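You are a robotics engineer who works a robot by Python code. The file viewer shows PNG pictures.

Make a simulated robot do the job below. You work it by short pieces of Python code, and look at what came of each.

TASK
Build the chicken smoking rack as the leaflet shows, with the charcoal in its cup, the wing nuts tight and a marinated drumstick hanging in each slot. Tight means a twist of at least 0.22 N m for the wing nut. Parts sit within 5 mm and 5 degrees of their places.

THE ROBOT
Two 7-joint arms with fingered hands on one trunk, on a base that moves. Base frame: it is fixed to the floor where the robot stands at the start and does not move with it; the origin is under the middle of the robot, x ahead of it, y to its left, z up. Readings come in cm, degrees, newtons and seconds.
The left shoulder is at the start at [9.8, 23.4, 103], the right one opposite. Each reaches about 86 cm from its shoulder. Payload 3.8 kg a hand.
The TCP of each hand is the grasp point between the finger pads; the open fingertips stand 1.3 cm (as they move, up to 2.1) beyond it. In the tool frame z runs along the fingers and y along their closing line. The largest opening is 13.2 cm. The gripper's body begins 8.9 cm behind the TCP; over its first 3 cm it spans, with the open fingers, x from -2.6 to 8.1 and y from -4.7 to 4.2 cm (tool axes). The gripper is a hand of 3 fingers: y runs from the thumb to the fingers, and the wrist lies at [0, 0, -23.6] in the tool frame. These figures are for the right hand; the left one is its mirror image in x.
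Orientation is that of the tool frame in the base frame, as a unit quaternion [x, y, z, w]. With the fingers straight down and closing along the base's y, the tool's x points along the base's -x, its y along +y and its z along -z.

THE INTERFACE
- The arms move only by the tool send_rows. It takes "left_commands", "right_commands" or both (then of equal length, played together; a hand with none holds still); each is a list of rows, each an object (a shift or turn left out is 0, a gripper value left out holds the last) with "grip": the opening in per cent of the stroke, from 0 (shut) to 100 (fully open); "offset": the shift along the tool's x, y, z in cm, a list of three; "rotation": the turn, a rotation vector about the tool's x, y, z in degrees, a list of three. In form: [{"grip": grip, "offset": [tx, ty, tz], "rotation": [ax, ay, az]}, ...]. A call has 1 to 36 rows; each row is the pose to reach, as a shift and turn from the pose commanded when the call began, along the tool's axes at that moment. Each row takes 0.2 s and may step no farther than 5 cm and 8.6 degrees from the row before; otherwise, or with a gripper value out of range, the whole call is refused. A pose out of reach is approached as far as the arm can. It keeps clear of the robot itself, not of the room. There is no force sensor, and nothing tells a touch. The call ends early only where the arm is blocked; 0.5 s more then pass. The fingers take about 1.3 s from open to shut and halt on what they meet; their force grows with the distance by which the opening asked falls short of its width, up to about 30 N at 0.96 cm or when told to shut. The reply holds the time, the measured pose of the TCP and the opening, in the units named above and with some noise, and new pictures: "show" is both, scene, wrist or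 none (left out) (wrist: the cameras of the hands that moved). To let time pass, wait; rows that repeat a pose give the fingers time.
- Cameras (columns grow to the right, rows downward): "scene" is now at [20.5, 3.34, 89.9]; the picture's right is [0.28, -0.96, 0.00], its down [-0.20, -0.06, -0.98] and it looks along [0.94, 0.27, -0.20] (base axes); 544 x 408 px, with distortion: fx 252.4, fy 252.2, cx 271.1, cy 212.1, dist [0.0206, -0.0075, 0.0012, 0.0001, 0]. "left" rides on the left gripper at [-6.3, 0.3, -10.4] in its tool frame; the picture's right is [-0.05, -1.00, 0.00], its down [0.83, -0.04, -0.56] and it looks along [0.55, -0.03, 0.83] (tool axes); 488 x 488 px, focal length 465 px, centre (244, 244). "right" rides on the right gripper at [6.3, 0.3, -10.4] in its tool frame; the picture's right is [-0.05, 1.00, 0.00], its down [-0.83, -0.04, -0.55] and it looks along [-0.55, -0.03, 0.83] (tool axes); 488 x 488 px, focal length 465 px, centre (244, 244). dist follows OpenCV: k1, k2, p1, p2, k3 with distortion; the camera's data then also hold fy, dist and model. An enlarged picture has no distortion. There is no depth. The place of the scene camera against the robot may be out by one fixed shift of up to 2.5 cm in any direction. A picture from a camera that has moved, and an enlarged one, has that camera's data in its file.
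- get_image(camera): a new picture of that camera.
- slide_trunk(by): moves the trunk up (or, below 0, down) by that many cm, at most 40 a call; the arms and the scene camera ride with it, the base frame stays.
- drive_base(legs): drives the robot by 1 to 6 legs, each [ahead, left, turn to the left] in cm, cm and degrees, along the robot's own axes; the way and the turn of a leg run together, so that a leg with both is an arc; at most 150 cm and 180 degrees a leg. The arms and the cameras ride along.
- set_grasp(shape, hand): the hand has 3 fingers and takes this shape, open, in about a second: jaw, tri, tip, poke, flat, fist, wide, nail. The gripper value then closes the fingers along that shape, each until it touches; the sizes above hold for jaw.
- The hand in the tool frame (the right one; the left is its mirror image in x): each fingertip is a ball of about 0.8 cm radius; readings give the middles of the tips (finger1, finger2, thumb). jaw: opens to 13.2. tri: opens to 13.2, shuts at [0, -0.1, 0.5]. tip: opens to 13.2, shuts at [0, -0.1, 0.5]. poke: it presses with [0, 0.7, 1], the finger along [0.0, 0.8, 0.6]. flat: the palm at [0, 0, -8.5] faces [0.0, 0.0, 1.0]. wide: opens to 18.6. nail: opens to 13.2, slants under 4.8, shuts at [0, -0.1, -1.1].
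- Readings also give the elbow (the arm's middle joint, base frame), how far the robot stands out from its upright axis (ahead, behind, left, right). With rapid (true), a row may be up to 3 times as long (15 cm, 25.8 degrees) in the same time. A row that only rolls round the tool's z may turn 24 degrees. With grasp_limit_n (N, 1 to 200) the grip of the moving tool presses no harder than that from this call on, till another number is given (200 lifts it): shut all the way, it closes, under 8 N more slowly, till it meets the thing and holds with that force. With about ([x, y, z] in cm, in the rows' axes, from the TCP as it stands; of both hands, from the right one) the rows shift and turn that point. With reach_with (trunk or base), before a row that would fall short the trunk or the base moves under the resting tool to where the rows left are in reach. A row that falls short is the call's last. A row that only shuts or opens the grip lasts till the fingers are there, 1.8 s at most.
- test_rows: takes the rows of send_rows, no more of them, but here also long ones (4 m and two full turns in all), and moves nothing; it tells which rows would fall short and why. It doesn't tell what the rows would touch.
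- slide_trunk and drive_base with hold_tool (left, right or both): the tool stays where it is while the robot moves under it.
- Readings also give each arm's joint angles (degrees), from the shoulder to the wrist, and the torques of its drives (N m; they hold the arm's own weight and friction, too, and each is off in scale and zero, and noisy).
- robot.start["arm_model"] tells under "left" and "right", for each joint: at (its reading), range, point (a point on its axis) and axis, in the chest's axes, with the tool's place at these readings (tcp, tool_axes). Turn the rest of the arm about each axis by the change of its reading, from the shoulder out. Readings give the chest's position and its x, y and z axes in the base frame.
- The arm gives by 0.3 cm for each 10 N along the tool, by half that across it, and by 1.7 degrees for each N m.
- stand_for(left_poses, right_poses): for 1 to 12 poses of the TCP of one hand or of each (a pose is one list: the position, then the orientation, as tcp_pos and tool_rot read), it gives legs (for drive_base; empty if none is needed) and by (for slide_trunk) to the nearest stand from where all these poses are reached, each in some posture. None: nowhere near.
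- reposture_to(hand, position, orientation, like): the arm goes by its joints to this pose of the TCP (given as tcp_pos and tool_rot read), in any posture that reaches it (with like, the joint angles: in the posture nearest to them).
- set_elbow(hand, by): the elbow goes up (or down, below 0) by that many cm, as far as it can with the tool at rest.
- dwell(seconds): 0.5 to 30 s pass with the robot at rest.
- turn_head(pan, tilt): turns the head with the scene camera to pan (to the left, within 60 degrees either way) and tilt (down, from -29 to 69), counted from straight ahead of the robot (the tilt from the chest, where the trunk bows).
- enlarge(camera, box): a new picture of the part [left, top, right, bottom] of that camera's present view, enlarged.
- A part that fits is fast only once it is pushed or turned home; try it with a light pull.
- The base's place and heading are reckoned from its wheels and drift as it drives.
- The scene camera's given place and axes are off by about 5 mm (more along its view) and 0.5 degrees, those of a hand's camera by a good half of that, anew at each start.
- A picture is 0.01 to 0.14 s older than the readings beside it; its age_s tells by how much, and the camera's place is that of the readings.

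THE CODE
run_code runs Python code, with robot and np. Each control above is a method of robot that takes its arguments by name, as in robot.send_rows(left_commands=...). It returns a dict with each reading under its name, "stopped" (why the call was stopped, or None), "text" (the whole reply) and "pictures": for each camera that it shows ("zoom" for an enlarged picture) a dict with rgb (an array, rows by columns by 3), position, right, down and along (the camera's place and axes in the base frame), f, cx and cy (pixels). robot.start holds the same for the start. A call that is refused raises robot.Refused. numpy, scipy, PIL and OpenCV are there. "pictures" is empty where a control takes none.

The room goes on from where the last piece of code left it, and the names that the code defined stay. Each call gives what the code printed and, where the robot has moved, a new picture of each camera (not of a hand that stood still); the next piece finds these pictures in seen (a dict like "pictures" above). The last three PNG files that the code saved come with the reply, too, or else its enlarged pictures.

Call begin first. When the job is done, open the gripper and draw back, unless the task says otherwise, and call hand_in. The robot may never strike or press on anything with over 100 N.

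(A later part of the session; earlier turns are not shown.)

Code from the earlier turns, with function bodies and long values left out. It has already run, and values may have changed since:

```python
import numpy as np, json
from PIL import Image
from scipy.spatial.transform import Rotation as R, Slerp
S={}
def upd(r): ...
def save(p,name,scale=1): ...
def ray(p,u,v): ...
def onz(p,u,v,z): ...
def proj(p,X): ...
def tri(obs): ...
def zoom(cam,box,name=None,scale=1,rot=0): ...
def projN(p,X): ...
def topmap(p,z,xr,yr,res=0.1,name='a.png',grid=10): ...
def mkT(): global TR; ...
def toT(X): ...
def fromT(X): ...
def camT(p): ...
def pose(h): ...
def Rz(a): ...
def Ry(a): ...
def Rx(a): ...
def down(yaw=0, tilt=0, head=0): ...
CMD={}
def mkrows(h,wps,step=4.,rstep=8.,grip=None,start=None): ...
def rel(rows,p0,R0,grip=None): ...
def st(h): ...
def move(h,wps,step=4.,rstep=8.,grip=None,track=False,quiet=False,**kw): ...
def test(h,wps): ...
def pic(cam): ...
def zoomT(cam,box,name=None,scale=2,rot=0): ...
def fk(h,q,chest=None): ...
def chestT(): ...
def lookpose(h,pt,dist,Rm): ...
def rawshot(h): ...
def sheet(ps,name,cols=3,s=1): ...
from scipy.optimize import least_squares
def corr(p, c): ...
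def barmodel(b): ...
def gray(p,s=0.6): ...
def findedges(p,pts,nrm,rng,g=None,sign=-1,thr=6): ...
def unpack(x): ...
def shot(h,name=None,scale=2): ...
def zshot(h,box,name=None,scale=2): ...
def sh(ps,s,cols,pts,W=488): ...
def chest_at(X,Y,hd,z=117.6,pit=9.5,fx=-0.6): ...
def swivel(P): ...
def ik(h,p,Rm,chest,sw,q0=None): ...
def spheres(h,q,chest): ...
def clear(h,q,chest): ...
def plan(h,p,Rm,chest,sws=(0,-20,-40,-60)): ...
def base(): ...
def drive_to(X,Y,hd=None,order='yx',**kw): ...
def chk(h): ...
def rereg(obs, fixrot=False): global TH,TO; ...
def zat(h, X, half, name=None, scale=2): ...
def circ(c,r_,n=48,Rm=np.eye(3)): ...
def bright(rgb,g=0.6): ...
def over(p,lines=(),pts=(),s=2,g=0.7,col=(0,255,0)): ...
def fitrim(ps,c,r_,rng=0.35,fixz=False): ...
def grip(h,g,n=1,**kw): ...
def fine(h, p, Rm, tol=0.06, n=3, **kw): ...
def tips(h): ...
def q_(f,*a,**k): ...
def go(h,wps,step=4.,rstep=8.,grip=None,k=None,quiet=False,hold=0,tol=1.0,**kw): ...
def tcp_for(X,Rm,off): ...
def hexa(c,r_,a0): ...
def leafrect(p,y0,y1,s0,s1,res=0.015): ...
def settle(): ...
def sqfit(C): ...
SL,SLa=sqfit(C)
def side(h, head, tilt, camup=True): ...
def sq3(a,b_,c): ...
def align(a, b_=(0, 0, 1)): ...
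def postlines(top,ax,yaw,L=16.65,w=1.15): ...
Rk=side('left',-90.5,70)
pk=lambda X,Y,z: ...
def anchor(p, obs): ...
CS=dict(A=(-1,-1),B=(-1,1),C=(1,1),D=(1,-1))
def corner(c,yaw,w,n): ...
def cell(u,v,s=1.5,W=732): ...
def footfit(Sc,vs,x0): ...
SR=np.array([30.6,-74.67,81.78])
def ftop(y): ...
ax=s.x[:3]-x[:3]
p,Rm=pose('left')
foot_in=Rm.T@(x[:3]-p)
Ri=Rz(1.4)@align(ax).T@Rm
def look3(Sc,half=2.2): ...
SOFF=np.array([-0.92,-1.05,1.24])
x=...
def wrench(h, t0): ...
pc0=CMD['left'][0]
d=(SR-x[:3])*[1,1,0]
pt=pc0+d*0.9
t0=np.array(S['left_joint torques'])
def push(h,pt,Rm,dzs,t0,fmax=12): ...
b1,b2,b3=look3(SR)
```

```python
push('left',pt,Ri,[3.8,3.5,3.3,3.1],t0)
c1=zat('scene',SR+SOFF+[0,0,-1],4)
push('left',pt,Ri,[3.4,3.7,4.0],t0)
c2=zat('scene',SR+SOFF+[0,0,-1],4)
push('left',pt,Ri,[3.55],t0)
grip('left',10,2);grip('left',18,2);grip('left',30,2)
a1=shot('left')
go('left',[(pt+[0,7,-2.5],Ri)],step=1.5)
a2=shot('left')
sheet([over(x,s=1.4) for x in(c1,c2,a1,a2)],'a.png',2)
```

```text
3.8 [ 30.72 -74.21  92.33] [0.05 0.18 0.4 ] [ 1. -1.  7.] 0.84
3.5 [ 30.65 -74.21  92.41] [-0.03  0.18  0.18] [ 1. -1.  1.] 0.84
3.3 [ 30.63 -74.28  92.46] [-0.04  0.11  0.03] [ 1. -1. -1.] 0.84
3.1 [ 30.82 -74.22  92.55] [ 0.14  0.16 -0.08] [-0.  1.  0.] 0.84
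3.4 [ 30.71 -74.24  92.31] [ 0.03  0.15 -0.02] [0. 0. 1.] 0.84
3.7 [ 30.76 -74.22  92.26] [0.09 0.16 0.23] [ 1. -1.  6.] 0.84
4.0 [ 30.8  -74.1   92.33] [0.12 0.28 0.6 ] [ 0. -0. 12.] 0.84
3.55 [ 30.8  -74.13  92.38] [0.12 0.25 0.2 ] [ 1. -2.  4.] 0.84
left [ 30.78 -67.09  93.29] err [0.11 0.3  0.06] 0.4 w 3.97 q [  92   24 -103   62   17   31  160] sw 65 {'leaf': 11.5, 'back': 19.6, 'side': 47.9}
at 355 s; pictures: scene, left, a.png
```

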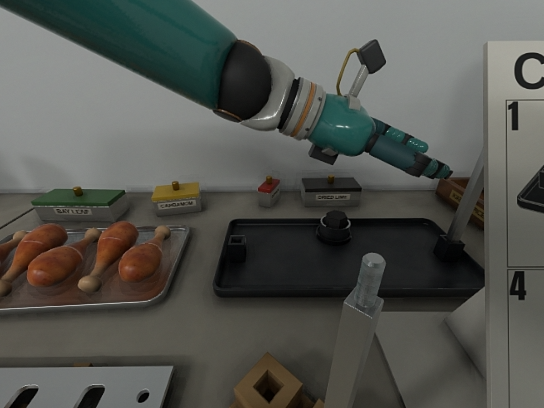

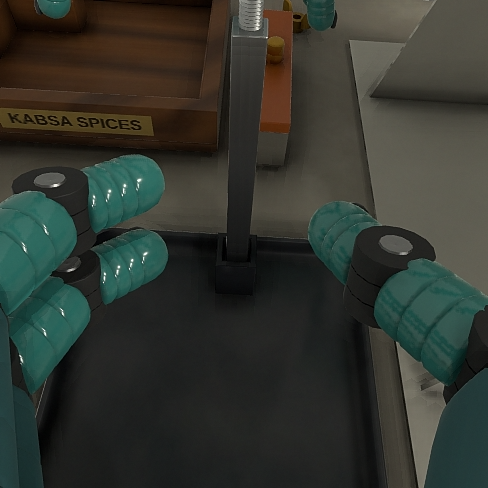

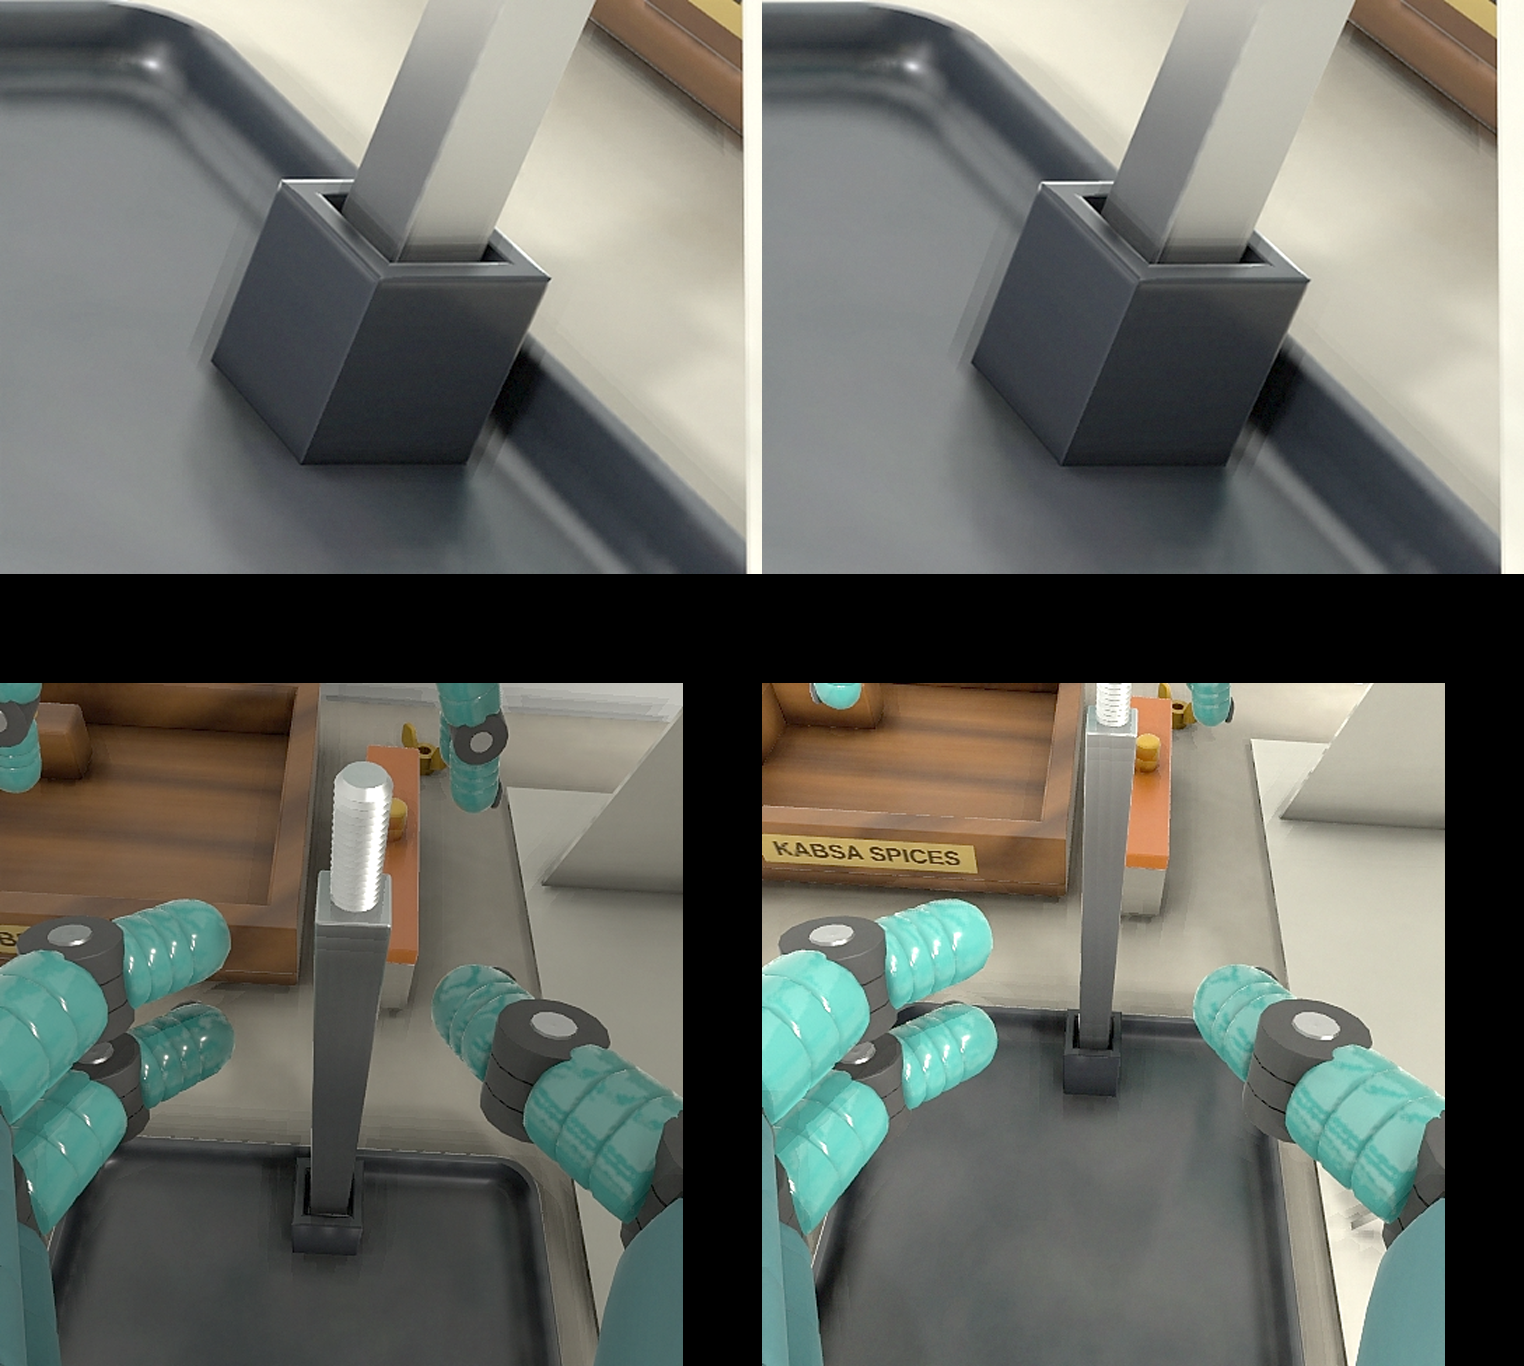

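```python
go('right',([35,-88,106],down(90)),step=3)
top2=np.array([7.99,-52.34,95.25]); Rs=side('left',-132.8,70); ps=top2-[0,0,2.8]-Rs[:,2]*0.47
hd=Rz(-132.8)@[1,0,0]
go('left',[(pk(30,-52,95),Rk),(ps-hd*9+[0,0,1],Rs)],step=3,rstep=6,grip=28)
go('left',[(ps-hd*4,Rs)],step=2); settle()
a1=shot('left')
Image.fromarray(over(a1,postlines(top2,np.array([0,0,1.]),47.2,w=1.2))).save('a.png')
```

```text
right [ 34.75 -87.83 106.03] err [-0.25  0.17  0.03] 0.1 w 13.18 q [ 112   63 -110   56  -60   84   10] sw -60 {'leaf': 14.5, 'back': 16.0, 'side': 14.5}
left [ 14.34 -45.46  93.58] err [-0.07 -0.05 -0.03] 0.3 w 3.83 q [  92   45 -111   77   -1   75  145] sw 55 {'leaf': 16.3, 'back': 22.2, 'side': 65.8}
left [ 11.05 -49.12  92.68] err [ 0.04 -0.04  0.07] 0.5 w 3.83 q [  92   43 -111   85    0   66  146] sw 57 {'leaf': 11.9, 'back': 25.6, 'side': 62.1}
at 362 s; pictures: scene, right, left, a.png
```

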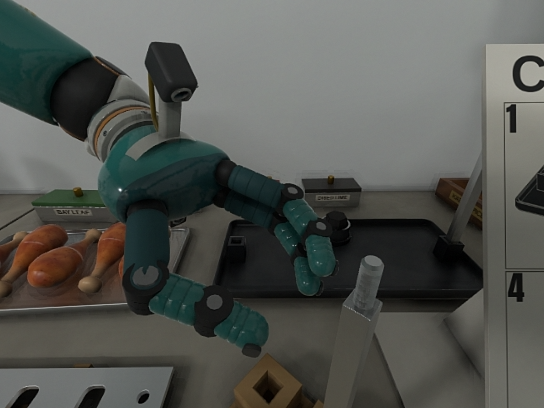

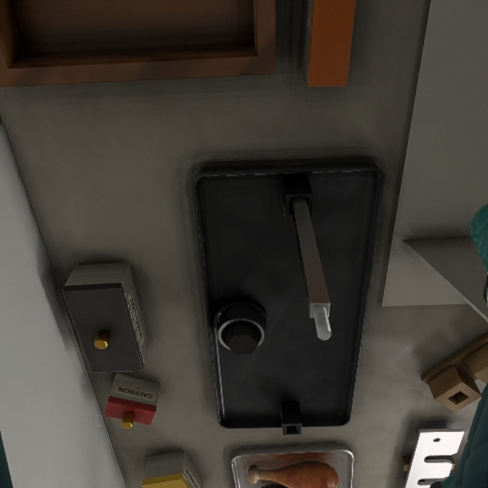

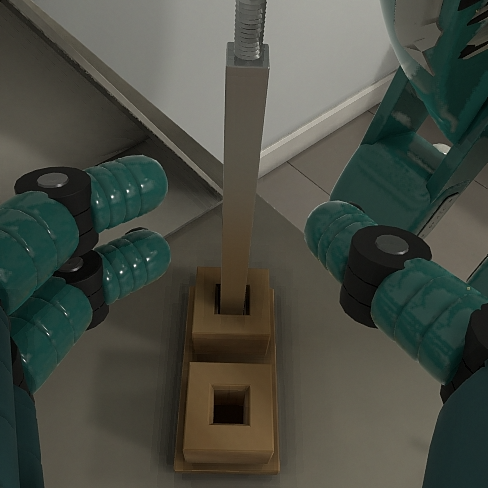

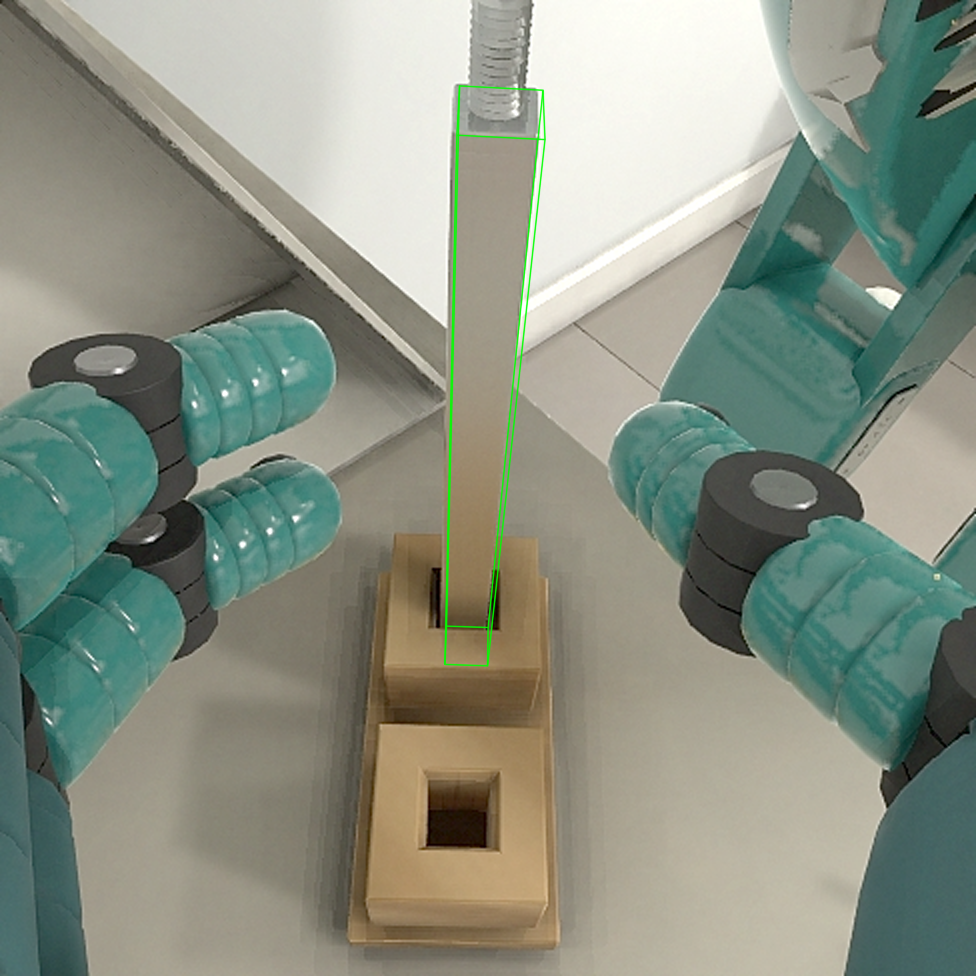

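```python
ps=ps+0.06*Rs[:,1]+0.1*hd
go('left',[(ps,Rs)],step=1.3)
grip('left',16,2); grip('left',0,3,grasp_limit_n=25); print(S['left_grip_width'],S['left_fingertips'],pose('left')[0]-ps)
a1=shot('left'); t0=np.array(S['left_joint torques'])
go('left',[(ps+[0,0,1.6],Rs)],step=0.5,k=0); print(wrench('left',t0))
a2=shot('left')
sheet([over(a1,s=1.5),over(a2,s=1.5)],'a.png',2)
```

```text
left [  8.26 -52.34  92.52] err [-0.   -0.21 -0.09] 0.4 w 3.83 q [  93   41 -110   90    0   60  147] sw 59 {'leaf': 8.2, 'back': 28.4, 'side': 59.0}
0.88 [[-1.24, 1.07, 0.51], [1.17, 1.06, 0.41], [0.05, -1.19, 0.33]] [ 0.01 -0.17 -0.11]
left [  8.27 -52.04  94.21] err [ 0.01  0.09 -0.  ] 0.4 w 0.88 q [  94   43 -110   92    1   59  148] sw 59 {'leaf': 8.3, 'back': 28.4, 'side': 59.3}
[0.03 0.84 0.08]
at 367 s; pictures: scene, left, a.png
```

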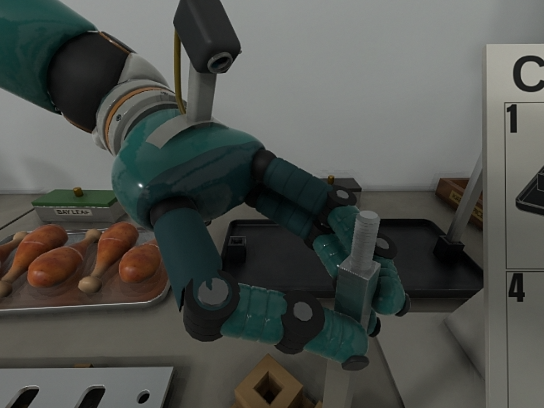

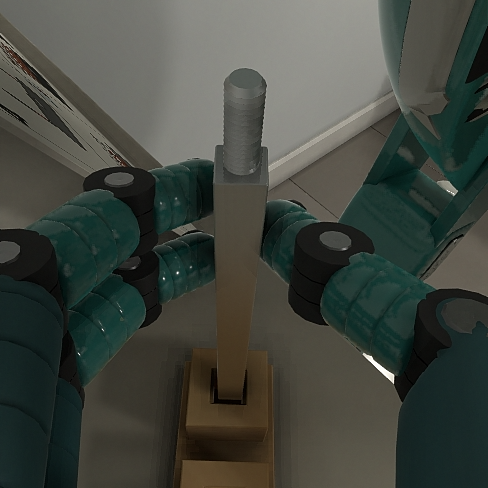

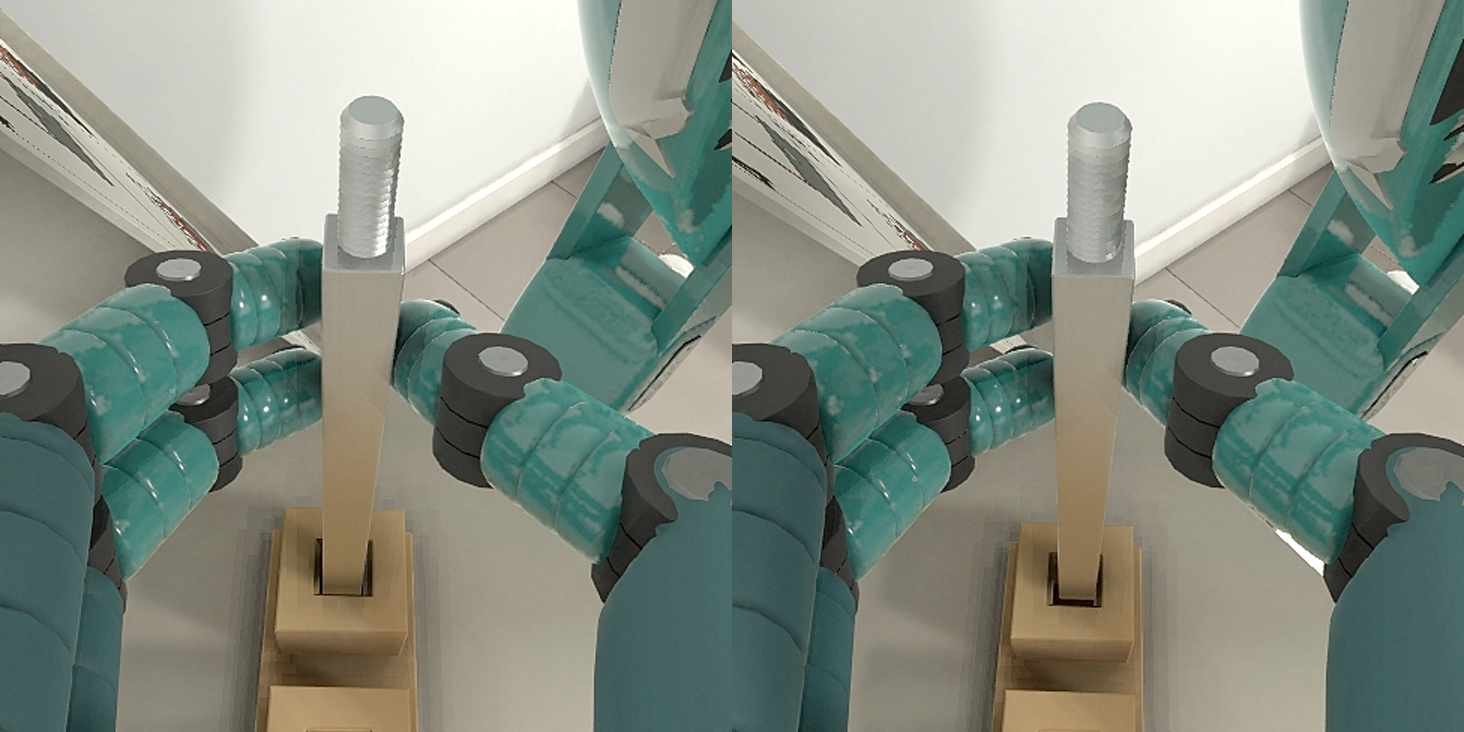

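```python
go('left',[(ps+[0,0,5.6],Rs)],step=0.8,k=0)
go('left',[(ps+[9,6,5.8],Rz(15)@Rs),(pk(30.9,-43.8,98.2),Rk)],step=2,rstep=5)
go('right',[([35,-58,106],down(92)),([35,-56,91],down(92))],step=3)
go('left',[(pk(30.9,-43.8,96.3),Rk)],step=1,rstep=5); settle()
b1,b2,b3=look3(SL,2.6); b4=zshot('left',[170,50,330,210])
sheet([over(x,s=1.5,g=.6)[:732,:732] for x in(b1,b2,b3,b4)],'a.png',2)
```

```text
left [  8.32 -51.95  98.03] err [ 0.06  0.18 -0.18] 0.3 w 0.67 q [  98   46 -109   96    2   60  151] sw 59 {'leaf': 8.0, 'back': 28.3, 'side': 59.3}
left [ 31.   -43.44  98.39] err [ 0.1  -0.08  0.03] 0.4 w 0.53 q [  92   56 -106   77   14   51  156] sw 59 {'leaf': 23.9, 'back': 19.2, 'side': 71.8}
right [ 34.96 -56.19  91.14] err [-0.04 -0.19  0.14] 0.2 w 13.18 q [ 106   27 -109   56  -60   68   40] sw -54 {'leaf': 12.3, 'back': 15.8, 'side': 33.2}
left [ 30.95 -43.35  96.38] err [ 0.05  0.01 -0.08] 0.3 w 0.56 q [  89   54 -106   74   13   51  154] sw 59 {'leaf': 24.4, 'back': 19.2, 'side': 71.8}
at 377 s; pictures: scene, right, left, a.png
```

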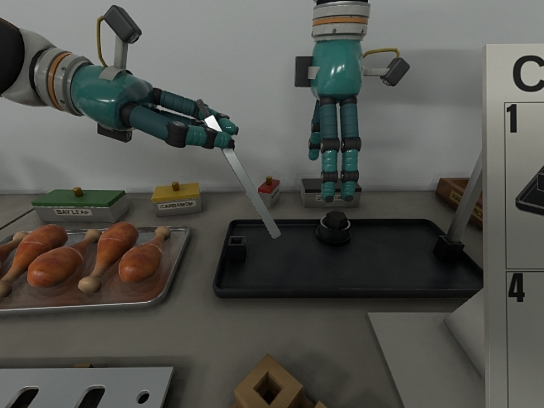

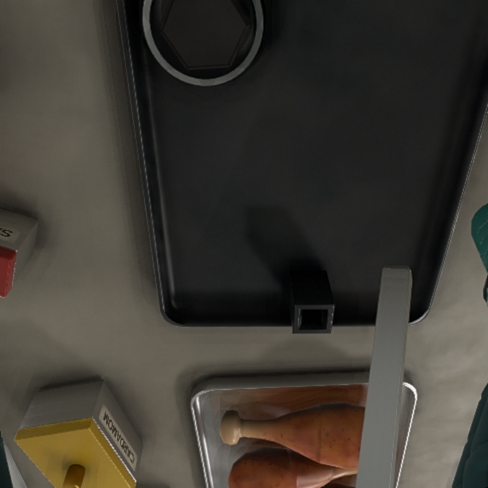

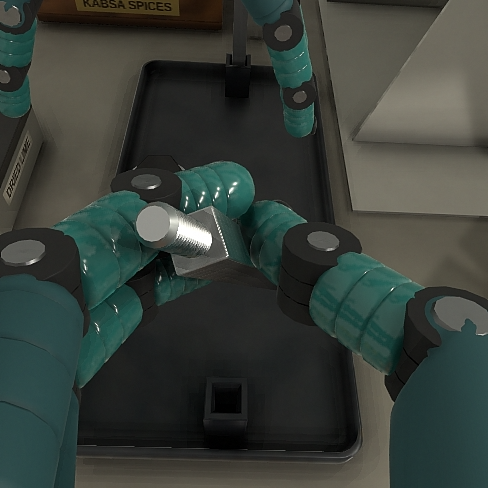

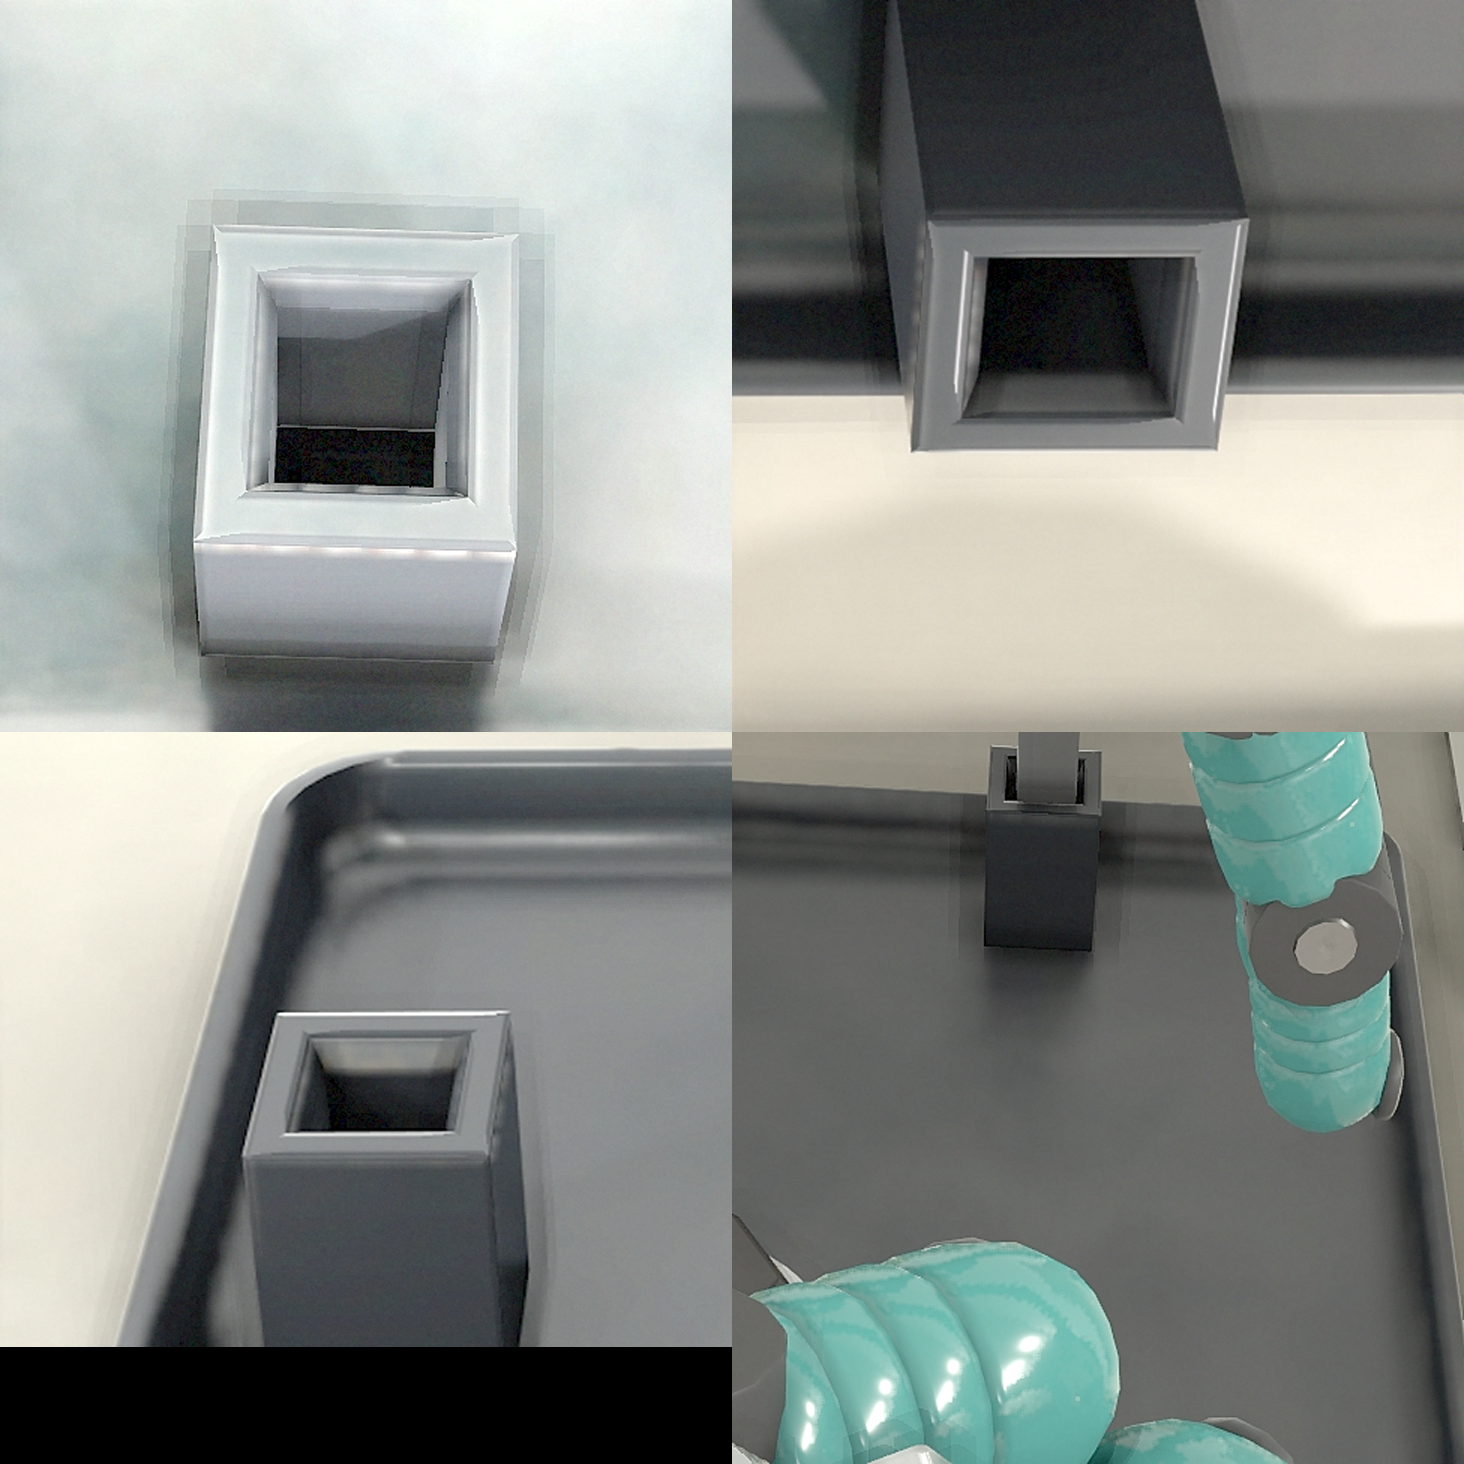

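```python
print(S['left_fingertips'])
b1=zshot('left',[120,160,290,330]); b2=zshot('right',[270,244,488,462]); b3=zshot('scene',[150,95,350,245]); b4=zshot('right',[355,245,435,325])
sheet([over(x,s=1.5,g=.6)[:732,:732] for x in(b1,b2,b3,b4)],'a.png',2)
```

```text
[[-1.19, 0.31, 0.39], [1.19, 1.11, 0.45], [0.0, -0.81, 0.32]]
at 377 s; pictures: a.png
```

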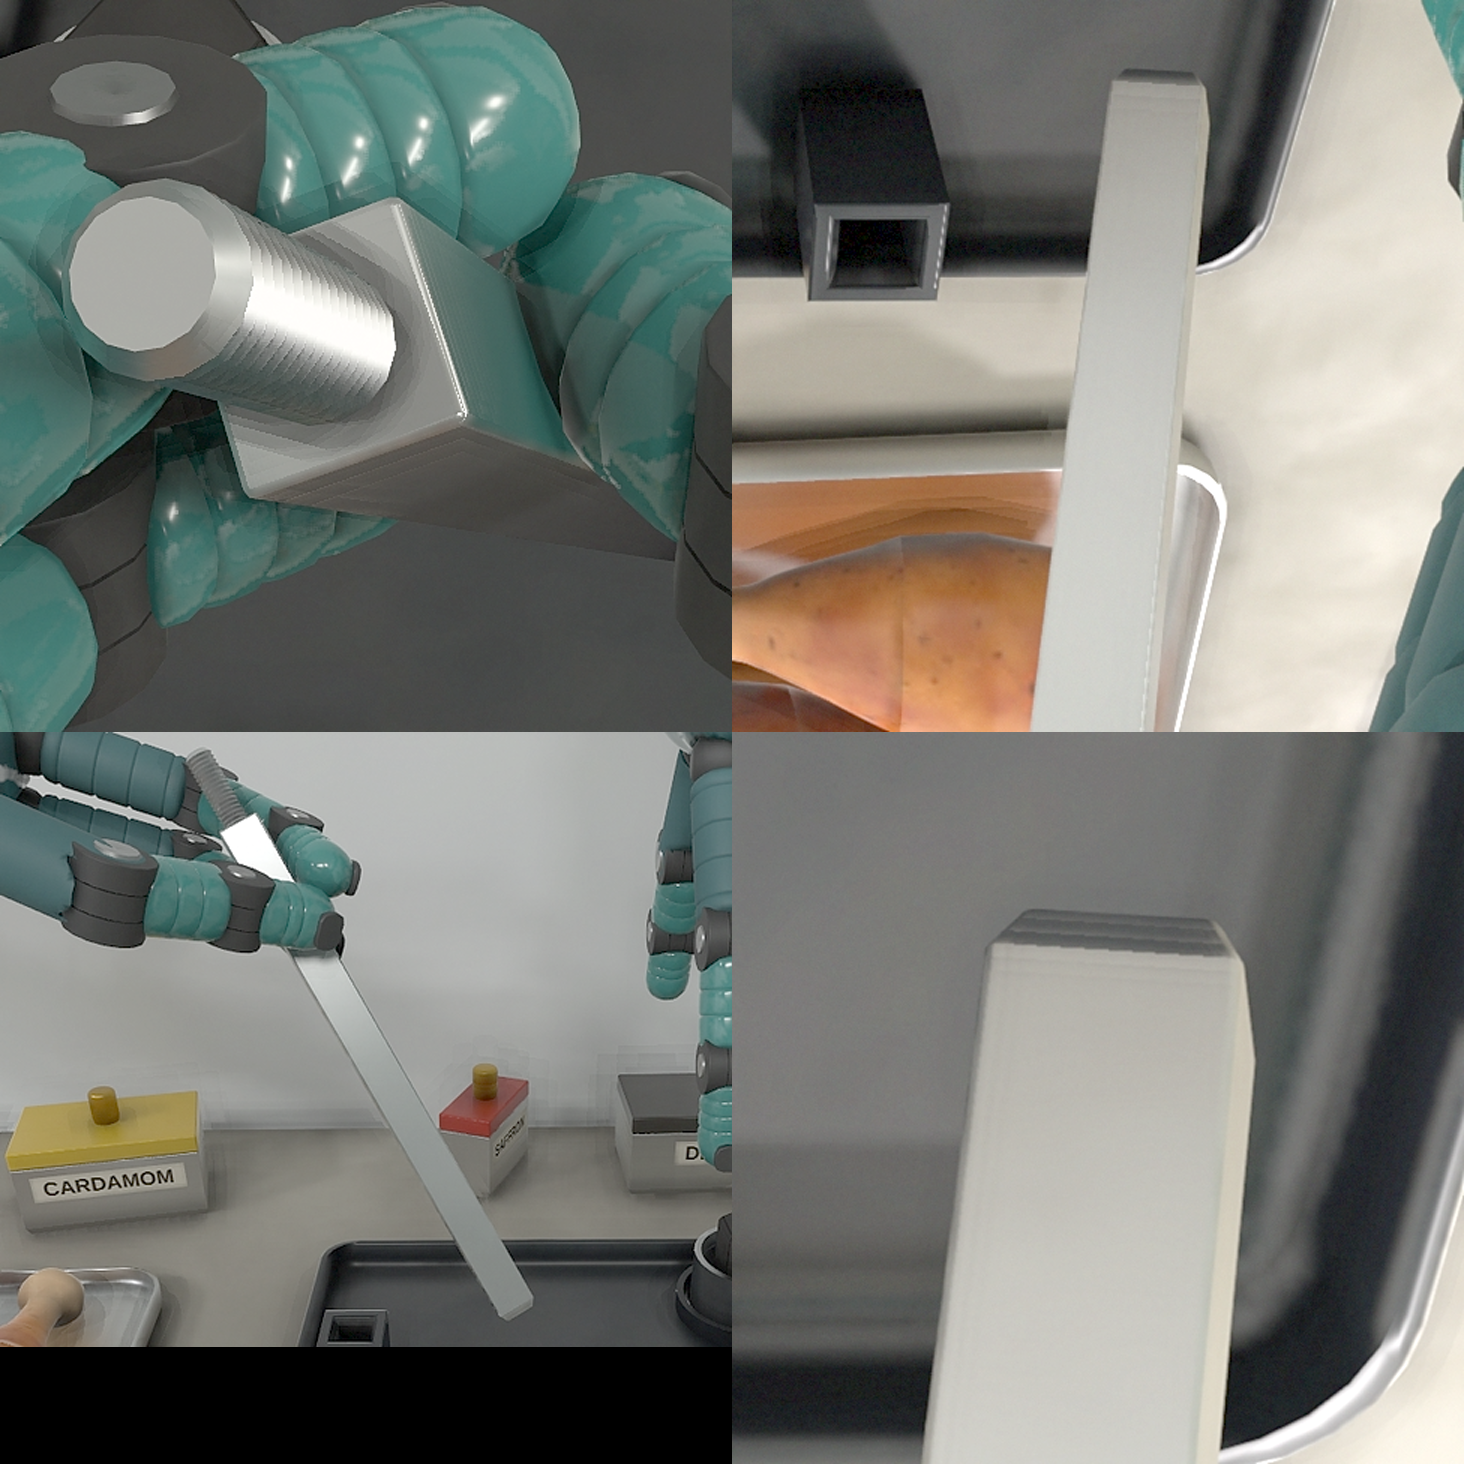

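```python
LP=16.55
def pp(x,n,z): return x[:3]+R.from_rotvec(np.radians(x[3:6])).as_matrix()@np.array([*(np.array(CS[n])*0.6 if n else (0,0)),z])
def postfit(obs,x0):
    def f(x): return np.concatenate([(proj(q,pp(x,n,z))-cell(*uv))*np.linalg.norm(pp(x,n,z)-q['position'])/q['f']*w for q,n,z,uv,w in obs])
    s=least_squares(f,x0); print(s.x,s.fun); return s.x
q3=anchor(b3,[(corner(SL,-.55,2.25,n),*cell(*uv)) for n,uv in dict(C=(326,1311),D=(386,1311)).items()])
q2=anchor(b2,[(corner(SL,-.55,2.25,n),*cell(*uv)) for n,uv in dict(D=(815,204),A=(950,203),B=(937,299),C=(808,300)).items()])
q4=dict(b4); q4['position']=b4['position']+q2['position']-b2['position']
xp=postfit([(b1,None,2.15,(142,277),1),(b1,'A',0,(398,198),1),(b1,'B',0,(467,417),1),(b1,'C',0,(250,498),1),
 (q4,'D',-LP,(987,948),1),(q4,'A',-LP,(1243,960),1),(q4,'B',-LP,(1254,1060),1),
 (q3,'B',0,(221,831),.2),(q3,'A',0,(258,815),.2),(q3,'B',-LP,(500,1315),.5),(q3,'A',-LP,(533,1299),.5)],[31,-42,98,-25,10,0])
p,Rm=pose('left'); Rpost=R.from_rotvec(np.radians(xp[3:6])).as_matrix()
foot_in=Rm.T@(pp(xp,None,-LP)-p); Rpost_in=Rm.T@Rpost; print(pp(xp,None,-LP),Rpost[:,2],foot_in)
for k in(0,90):
    Ri=Rz(-.55+k)@Rpost_in.T; print(k,Ri[:,2],Ri[:,1]); plan('left',tcp_for(SL+[0,0,0],Ri,foot_in),Ri,chestT(),(45,60))
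```

```text
anchor [-0.19  0.51 -0.21] 0.4
anchor [-0.09 -0.08  0.1 ] 0.5
[ 31.84 -41.39  98.98 -27.57  18.45  15.87] [-0.01 -0.01  0.01 -0.1   0.05  0.02 -0.05  0.04 -0.02 -0.04  0.01 -0.02
  0.03  0.   -0.03  0.1  -0.04  0.08 -0.04 -0.01 -0.07 -0.07]
[ 27.94 -49.53  85.11] [0.24 0.49 0.84] [ 8.46 -2.93  9.73]
0 [-0.06 -0.66 -0.75] [ 0.91 -0.35  0.23]
  sw 45 45 err 0.00 [ 109.   46. -123.   77.   -5.   45.  156.] elb [ 10. -15. 128.] {'leaf': 20.1, 'back': 19.4, 'side': 67.7}
  sw 60 60 err 0.00 [ 100.   50. -106.   77.  -25.   48.  169.] elb [ 10. -13. 125.] {'leaf': 20.1, 'back': 19.4, 'side': 67.7}
90 [ 0.66 -0.06 -0.75] [0.35 0.91 0.23]
  sw 45 45 err 0.00 [ 120.   39. -120.  111. -130.   51.    5.] elb [ 10. -21. 133.] {'leaf': 13.8, 'back': 25.3, 'side': 62.8}
  sw 60 60 err 0.00 [ 108.   44. -106.  112. -132.   61.   -5.] elb [ 11. -17. 128.] {'leaf': 13.8, 'back': 25.3, 'side': 62.8}
at 377 s; pictures: none, as the robot has not moved
```

```python
Ri=Rz(-.55)@Rpost_in.T; pf=tcp_for(SL+[0,0,1.8],Ri,foot_in)
print([ (p_+R_@foot_in).round(1) for p_,R_ in mkrows('left',[(pf,Ri)],1,6)])
go('left',[(pf,Ri)],step=1,rstep=3); settle(); print(S['left_fingertips'])
b1=zshot('left',[120,160,290,330]); b2=zat('right',SL+[0,0,1],3); b3=zshot('scene',[140,70,370,270]); b4=zat('scene',SL+[0,-.5,1],3)
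sheet([over(x,s=1.5,g=.6)[:732,:732] for x in(b1,b2,b3,b4)],'a.png',2)
```

```text
[array([ 28.2, -48.7,  84.6]), array([ 28.5, -47.9,  84.3]), array([ 28.9, -47.1,  83.9]), array([ 29.3, -46.2,  83.7]), array([ 29.8, -45.4,  83.6]), array([ 30.3, -44.6,  83.5]), array([ 30.9, -43.8,  83.6])]
left [ 30.56 -43.98  96.8 ] err [-0.1   0.11  0.  ] 0.2 w 0.55 q [ 110   48 -122   78   -7   47  158] sw 46 {'leaf': 20.5, 'back': 19.4, 'side': 67.9}
[[-1.19, 0.31, 0.39], [1.19, 1.11, 0.45], [0.0, -0.81, 0.32]]
at 380 s; pictures: scene, left, a.png
```

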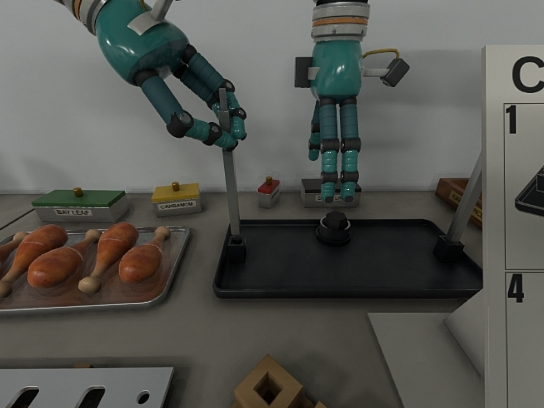

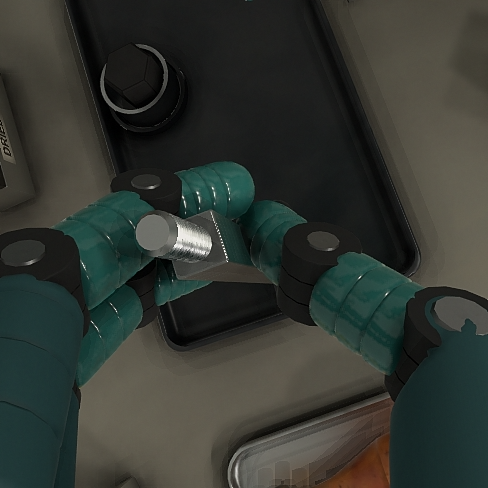

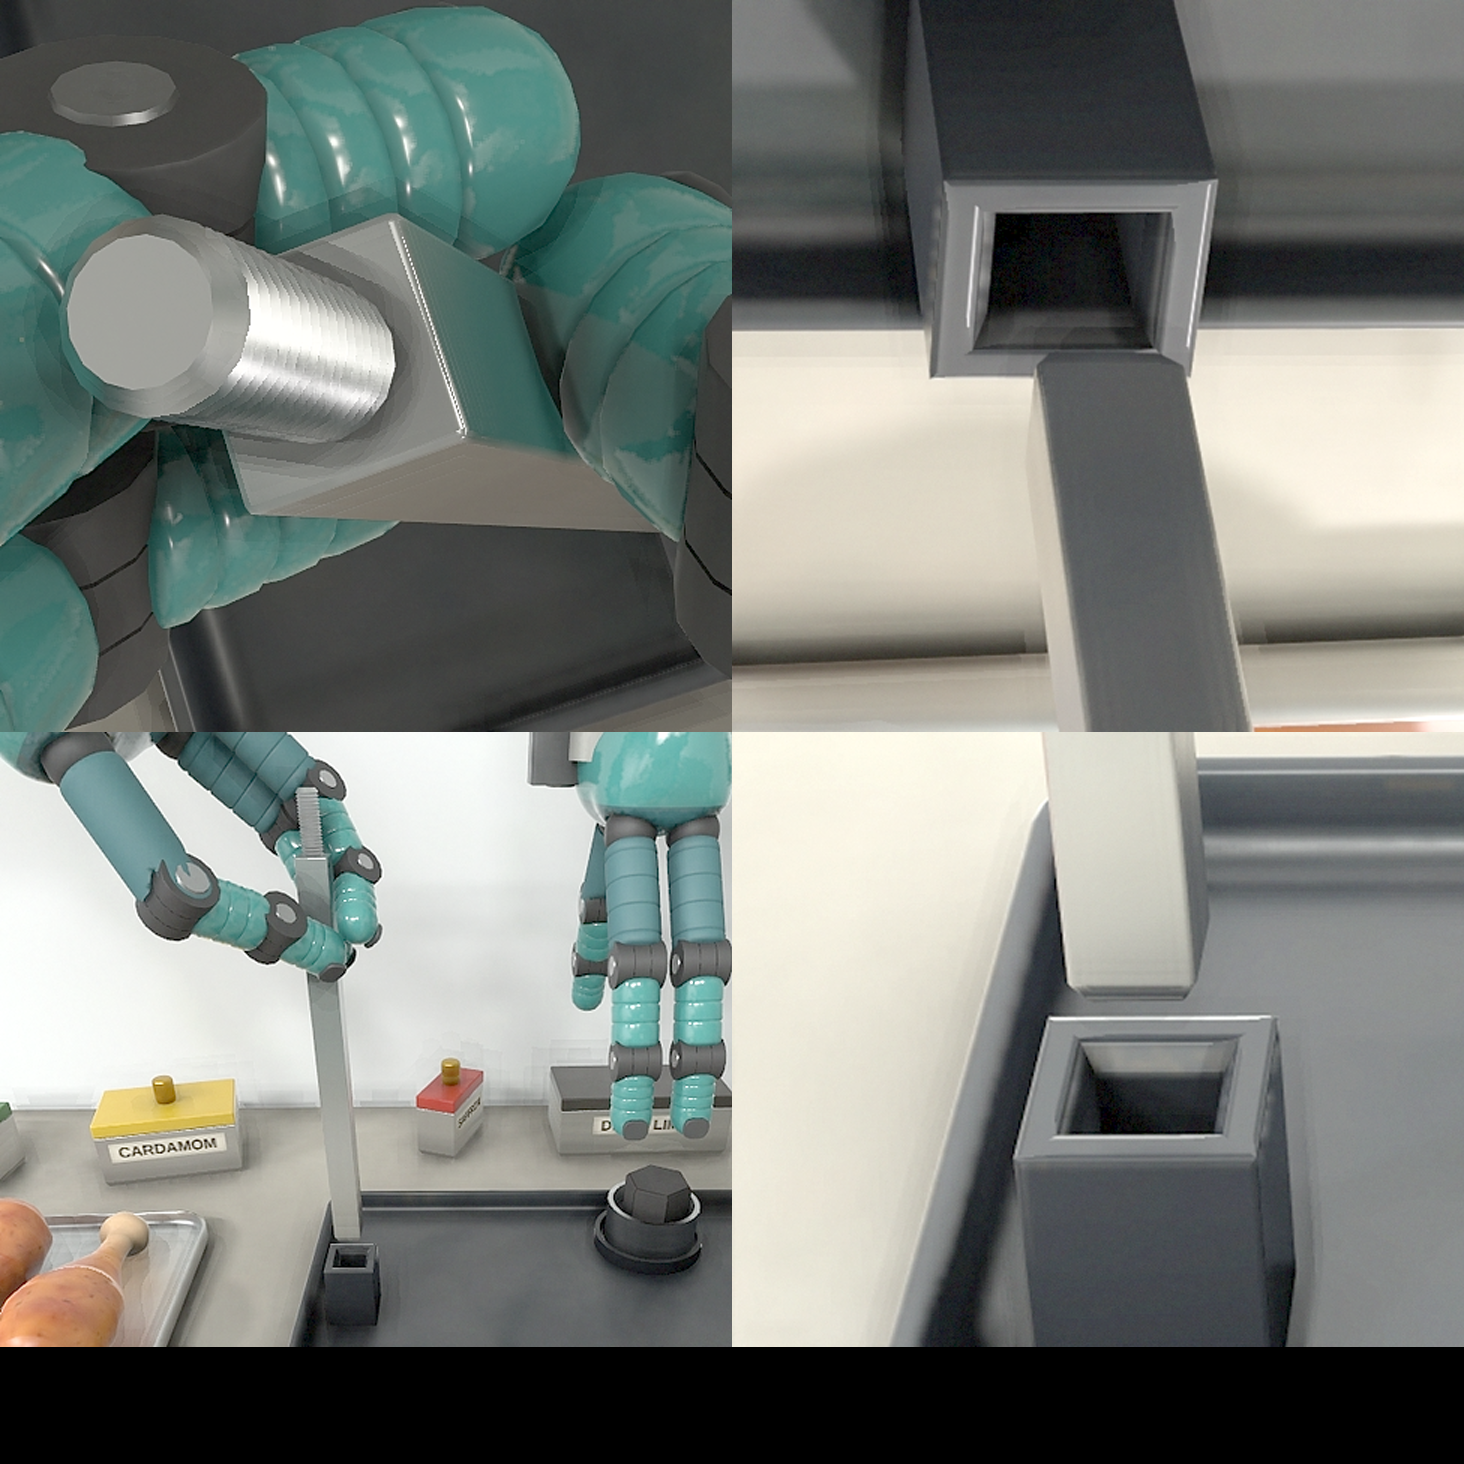

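```python
q2=anchor(b2,[(corner(SL,-.55,2.25,n),*cell(*uv)) for n,uv in dict(D=(945,180),A=(1218,179),C=(930,377)).items()])
q4=anchor(b4,[(corner(SL,-.55,2.25,n),*cell(*uv)) for n,uv in dict(C=(1048,1017),D=(1277,1017),A=(1259,1158),B=(1014,1159)).items()])
xp=postfit([(b1,None,2.15,(138,312),.5),(b1,'A',0,(396,213),.5),(b1,'B',0,(468,435),.5),(b1,'C',0,(250,513),.5),
 (q2,'D',-LP,(1037,371),1),(q2,'A',-LP,(1184,372),1),(q2,'C',-LP,(1027,455),1),
 (q4,'B',-LP,(1067,988),1),(q4,'A',-LP,(1196,987),1),(q4,'D',-LP,(1210,922),1)],[31,-43,100,0,0,0])
p,Rm=pose('left'); Rpost=R.from_rotvec(np.radians(xp[3:6])).as_matrix()
foot_in=Rm.T@(pp(xp,None,-LP)-p); Rpost_in=Rm.T@Rpost; print(pp(xp,None,-LP)-SL,Rpost[:,2],foot_in)
Ri=Rz(-.55)@Rpost_in.T
go('left',[(tcp_for(SL+[0,0,0.55],Ri,foot_in),Ri)],step=0.5,rstep=1); settle()
b2=zat('right',SL+[0,0,.3],2.2); b4=zat('scene',SL+[0,-.5,.3],2.2)
sheet([over(x,s=1.5,g=.6)[:732,:732] for x in(b2,b4)],'a.png',2)
```

```text
anchor [-0.11  0.    0.01] 0.5
anchor [ 1.06  0.73 -1.13] 4.9
[ 31.06 -43.47  99.93  -1.16   0.74  -1.51] [-0.    0.    0.01 -0.03  0.02  0.02 -0.03  0.02 -0.   -0.07  0.04 -0.06
 -0.03  0.1  -0.01  0.02 -0.01  0.02  0.   -0.04]
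[-0.07 -0.02  1.61] [0.01 0.02 1.  ] [ 8.54 -2.93  9.98]
left [ 30.5  -43.97  95.76] err [ 0.04  0.27 -0.01] 0.6 w 0.55 q [ 110   48 -122   79   -7   44  158] sw 46 {'leaf': 19.9, 'back': 19.7, 'side': 67.6}
at 382 s; pictures: scene, left, a.png
```

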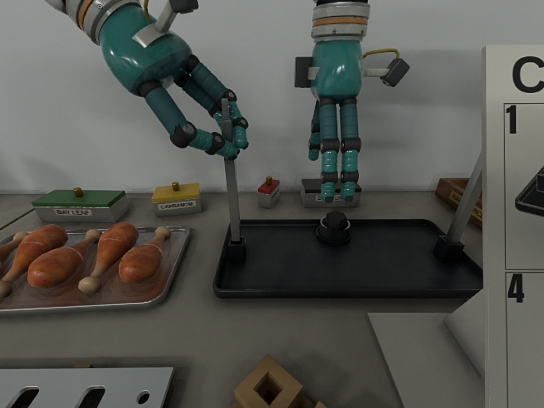

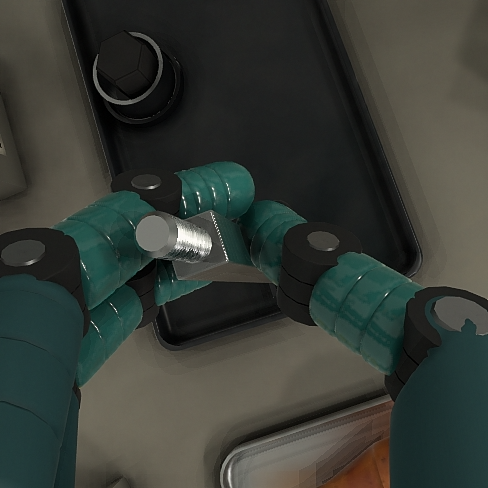

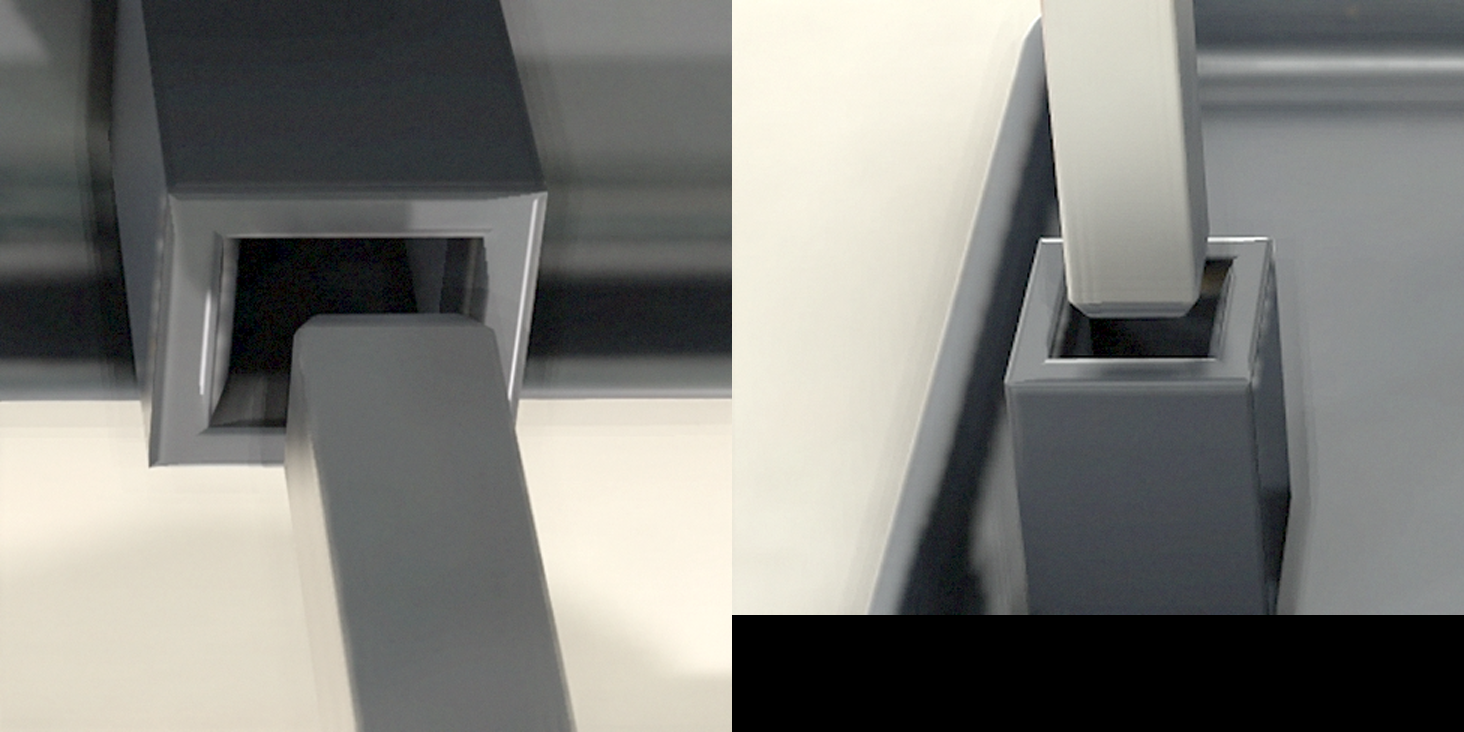

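```python
x,qs=footfit(SL,[(b2,dict(D=(168,194),A=(547,191),C=(149,466)),dict(D=(294,333),A=(495,331))),
 (b4,dict(C=(1040,239),D=(1273,238),A=(1252,380),B=(1005,381)),dict(B=(1070,303),A=(1199,302)))],[30.9,-43.8,82.4,0])
pt=CMD['left'][0]+(SL-x[:3])*[1,1,0]*0.8; t0=np.array(S['left_joint torques'])
dz=push('left',pt,Ri,[.35,.7,1.1,1.5],t0,5)
b2=zat('right',SL+[0,0,.3],2.2); b4=zat('scene',SL+[0,-.5,.3],2.2)
sheet([over(x,s=1.5,g=.6)[:732,:732] for x in(b2,b4)],'a.png',2)
```

```text
anchor [-0.11  0.   -0.01] 0.5
anchor [ 0.95  0.71 -1.06] 4.5
foot-socket [-0.19 -0.03  0.66] yaw 1.0 [-1.  0.  1. -2. -1. -1. -1. -1.]
0.35 [ 30.51 -44.06  95.45] [-0.12  0.08  0.03] [-0. -0.  0.] 0.49
0.7 [ 30.45 -44.09  95.08] [-0.17  0.05  0.01] [ 0. -0. -0.] 0.49
1.1 [ 30.58 -43.99  94.51] [-0.05  0.15 -0.16] [ 0. -1. -1.] 0.49
1.5 [ 30.42 -44.06  94.42] [-0.21  0.07  0.15] [-0. -0.  0.] 0.49
at 385 s; pictures: scene, left, a.png
```

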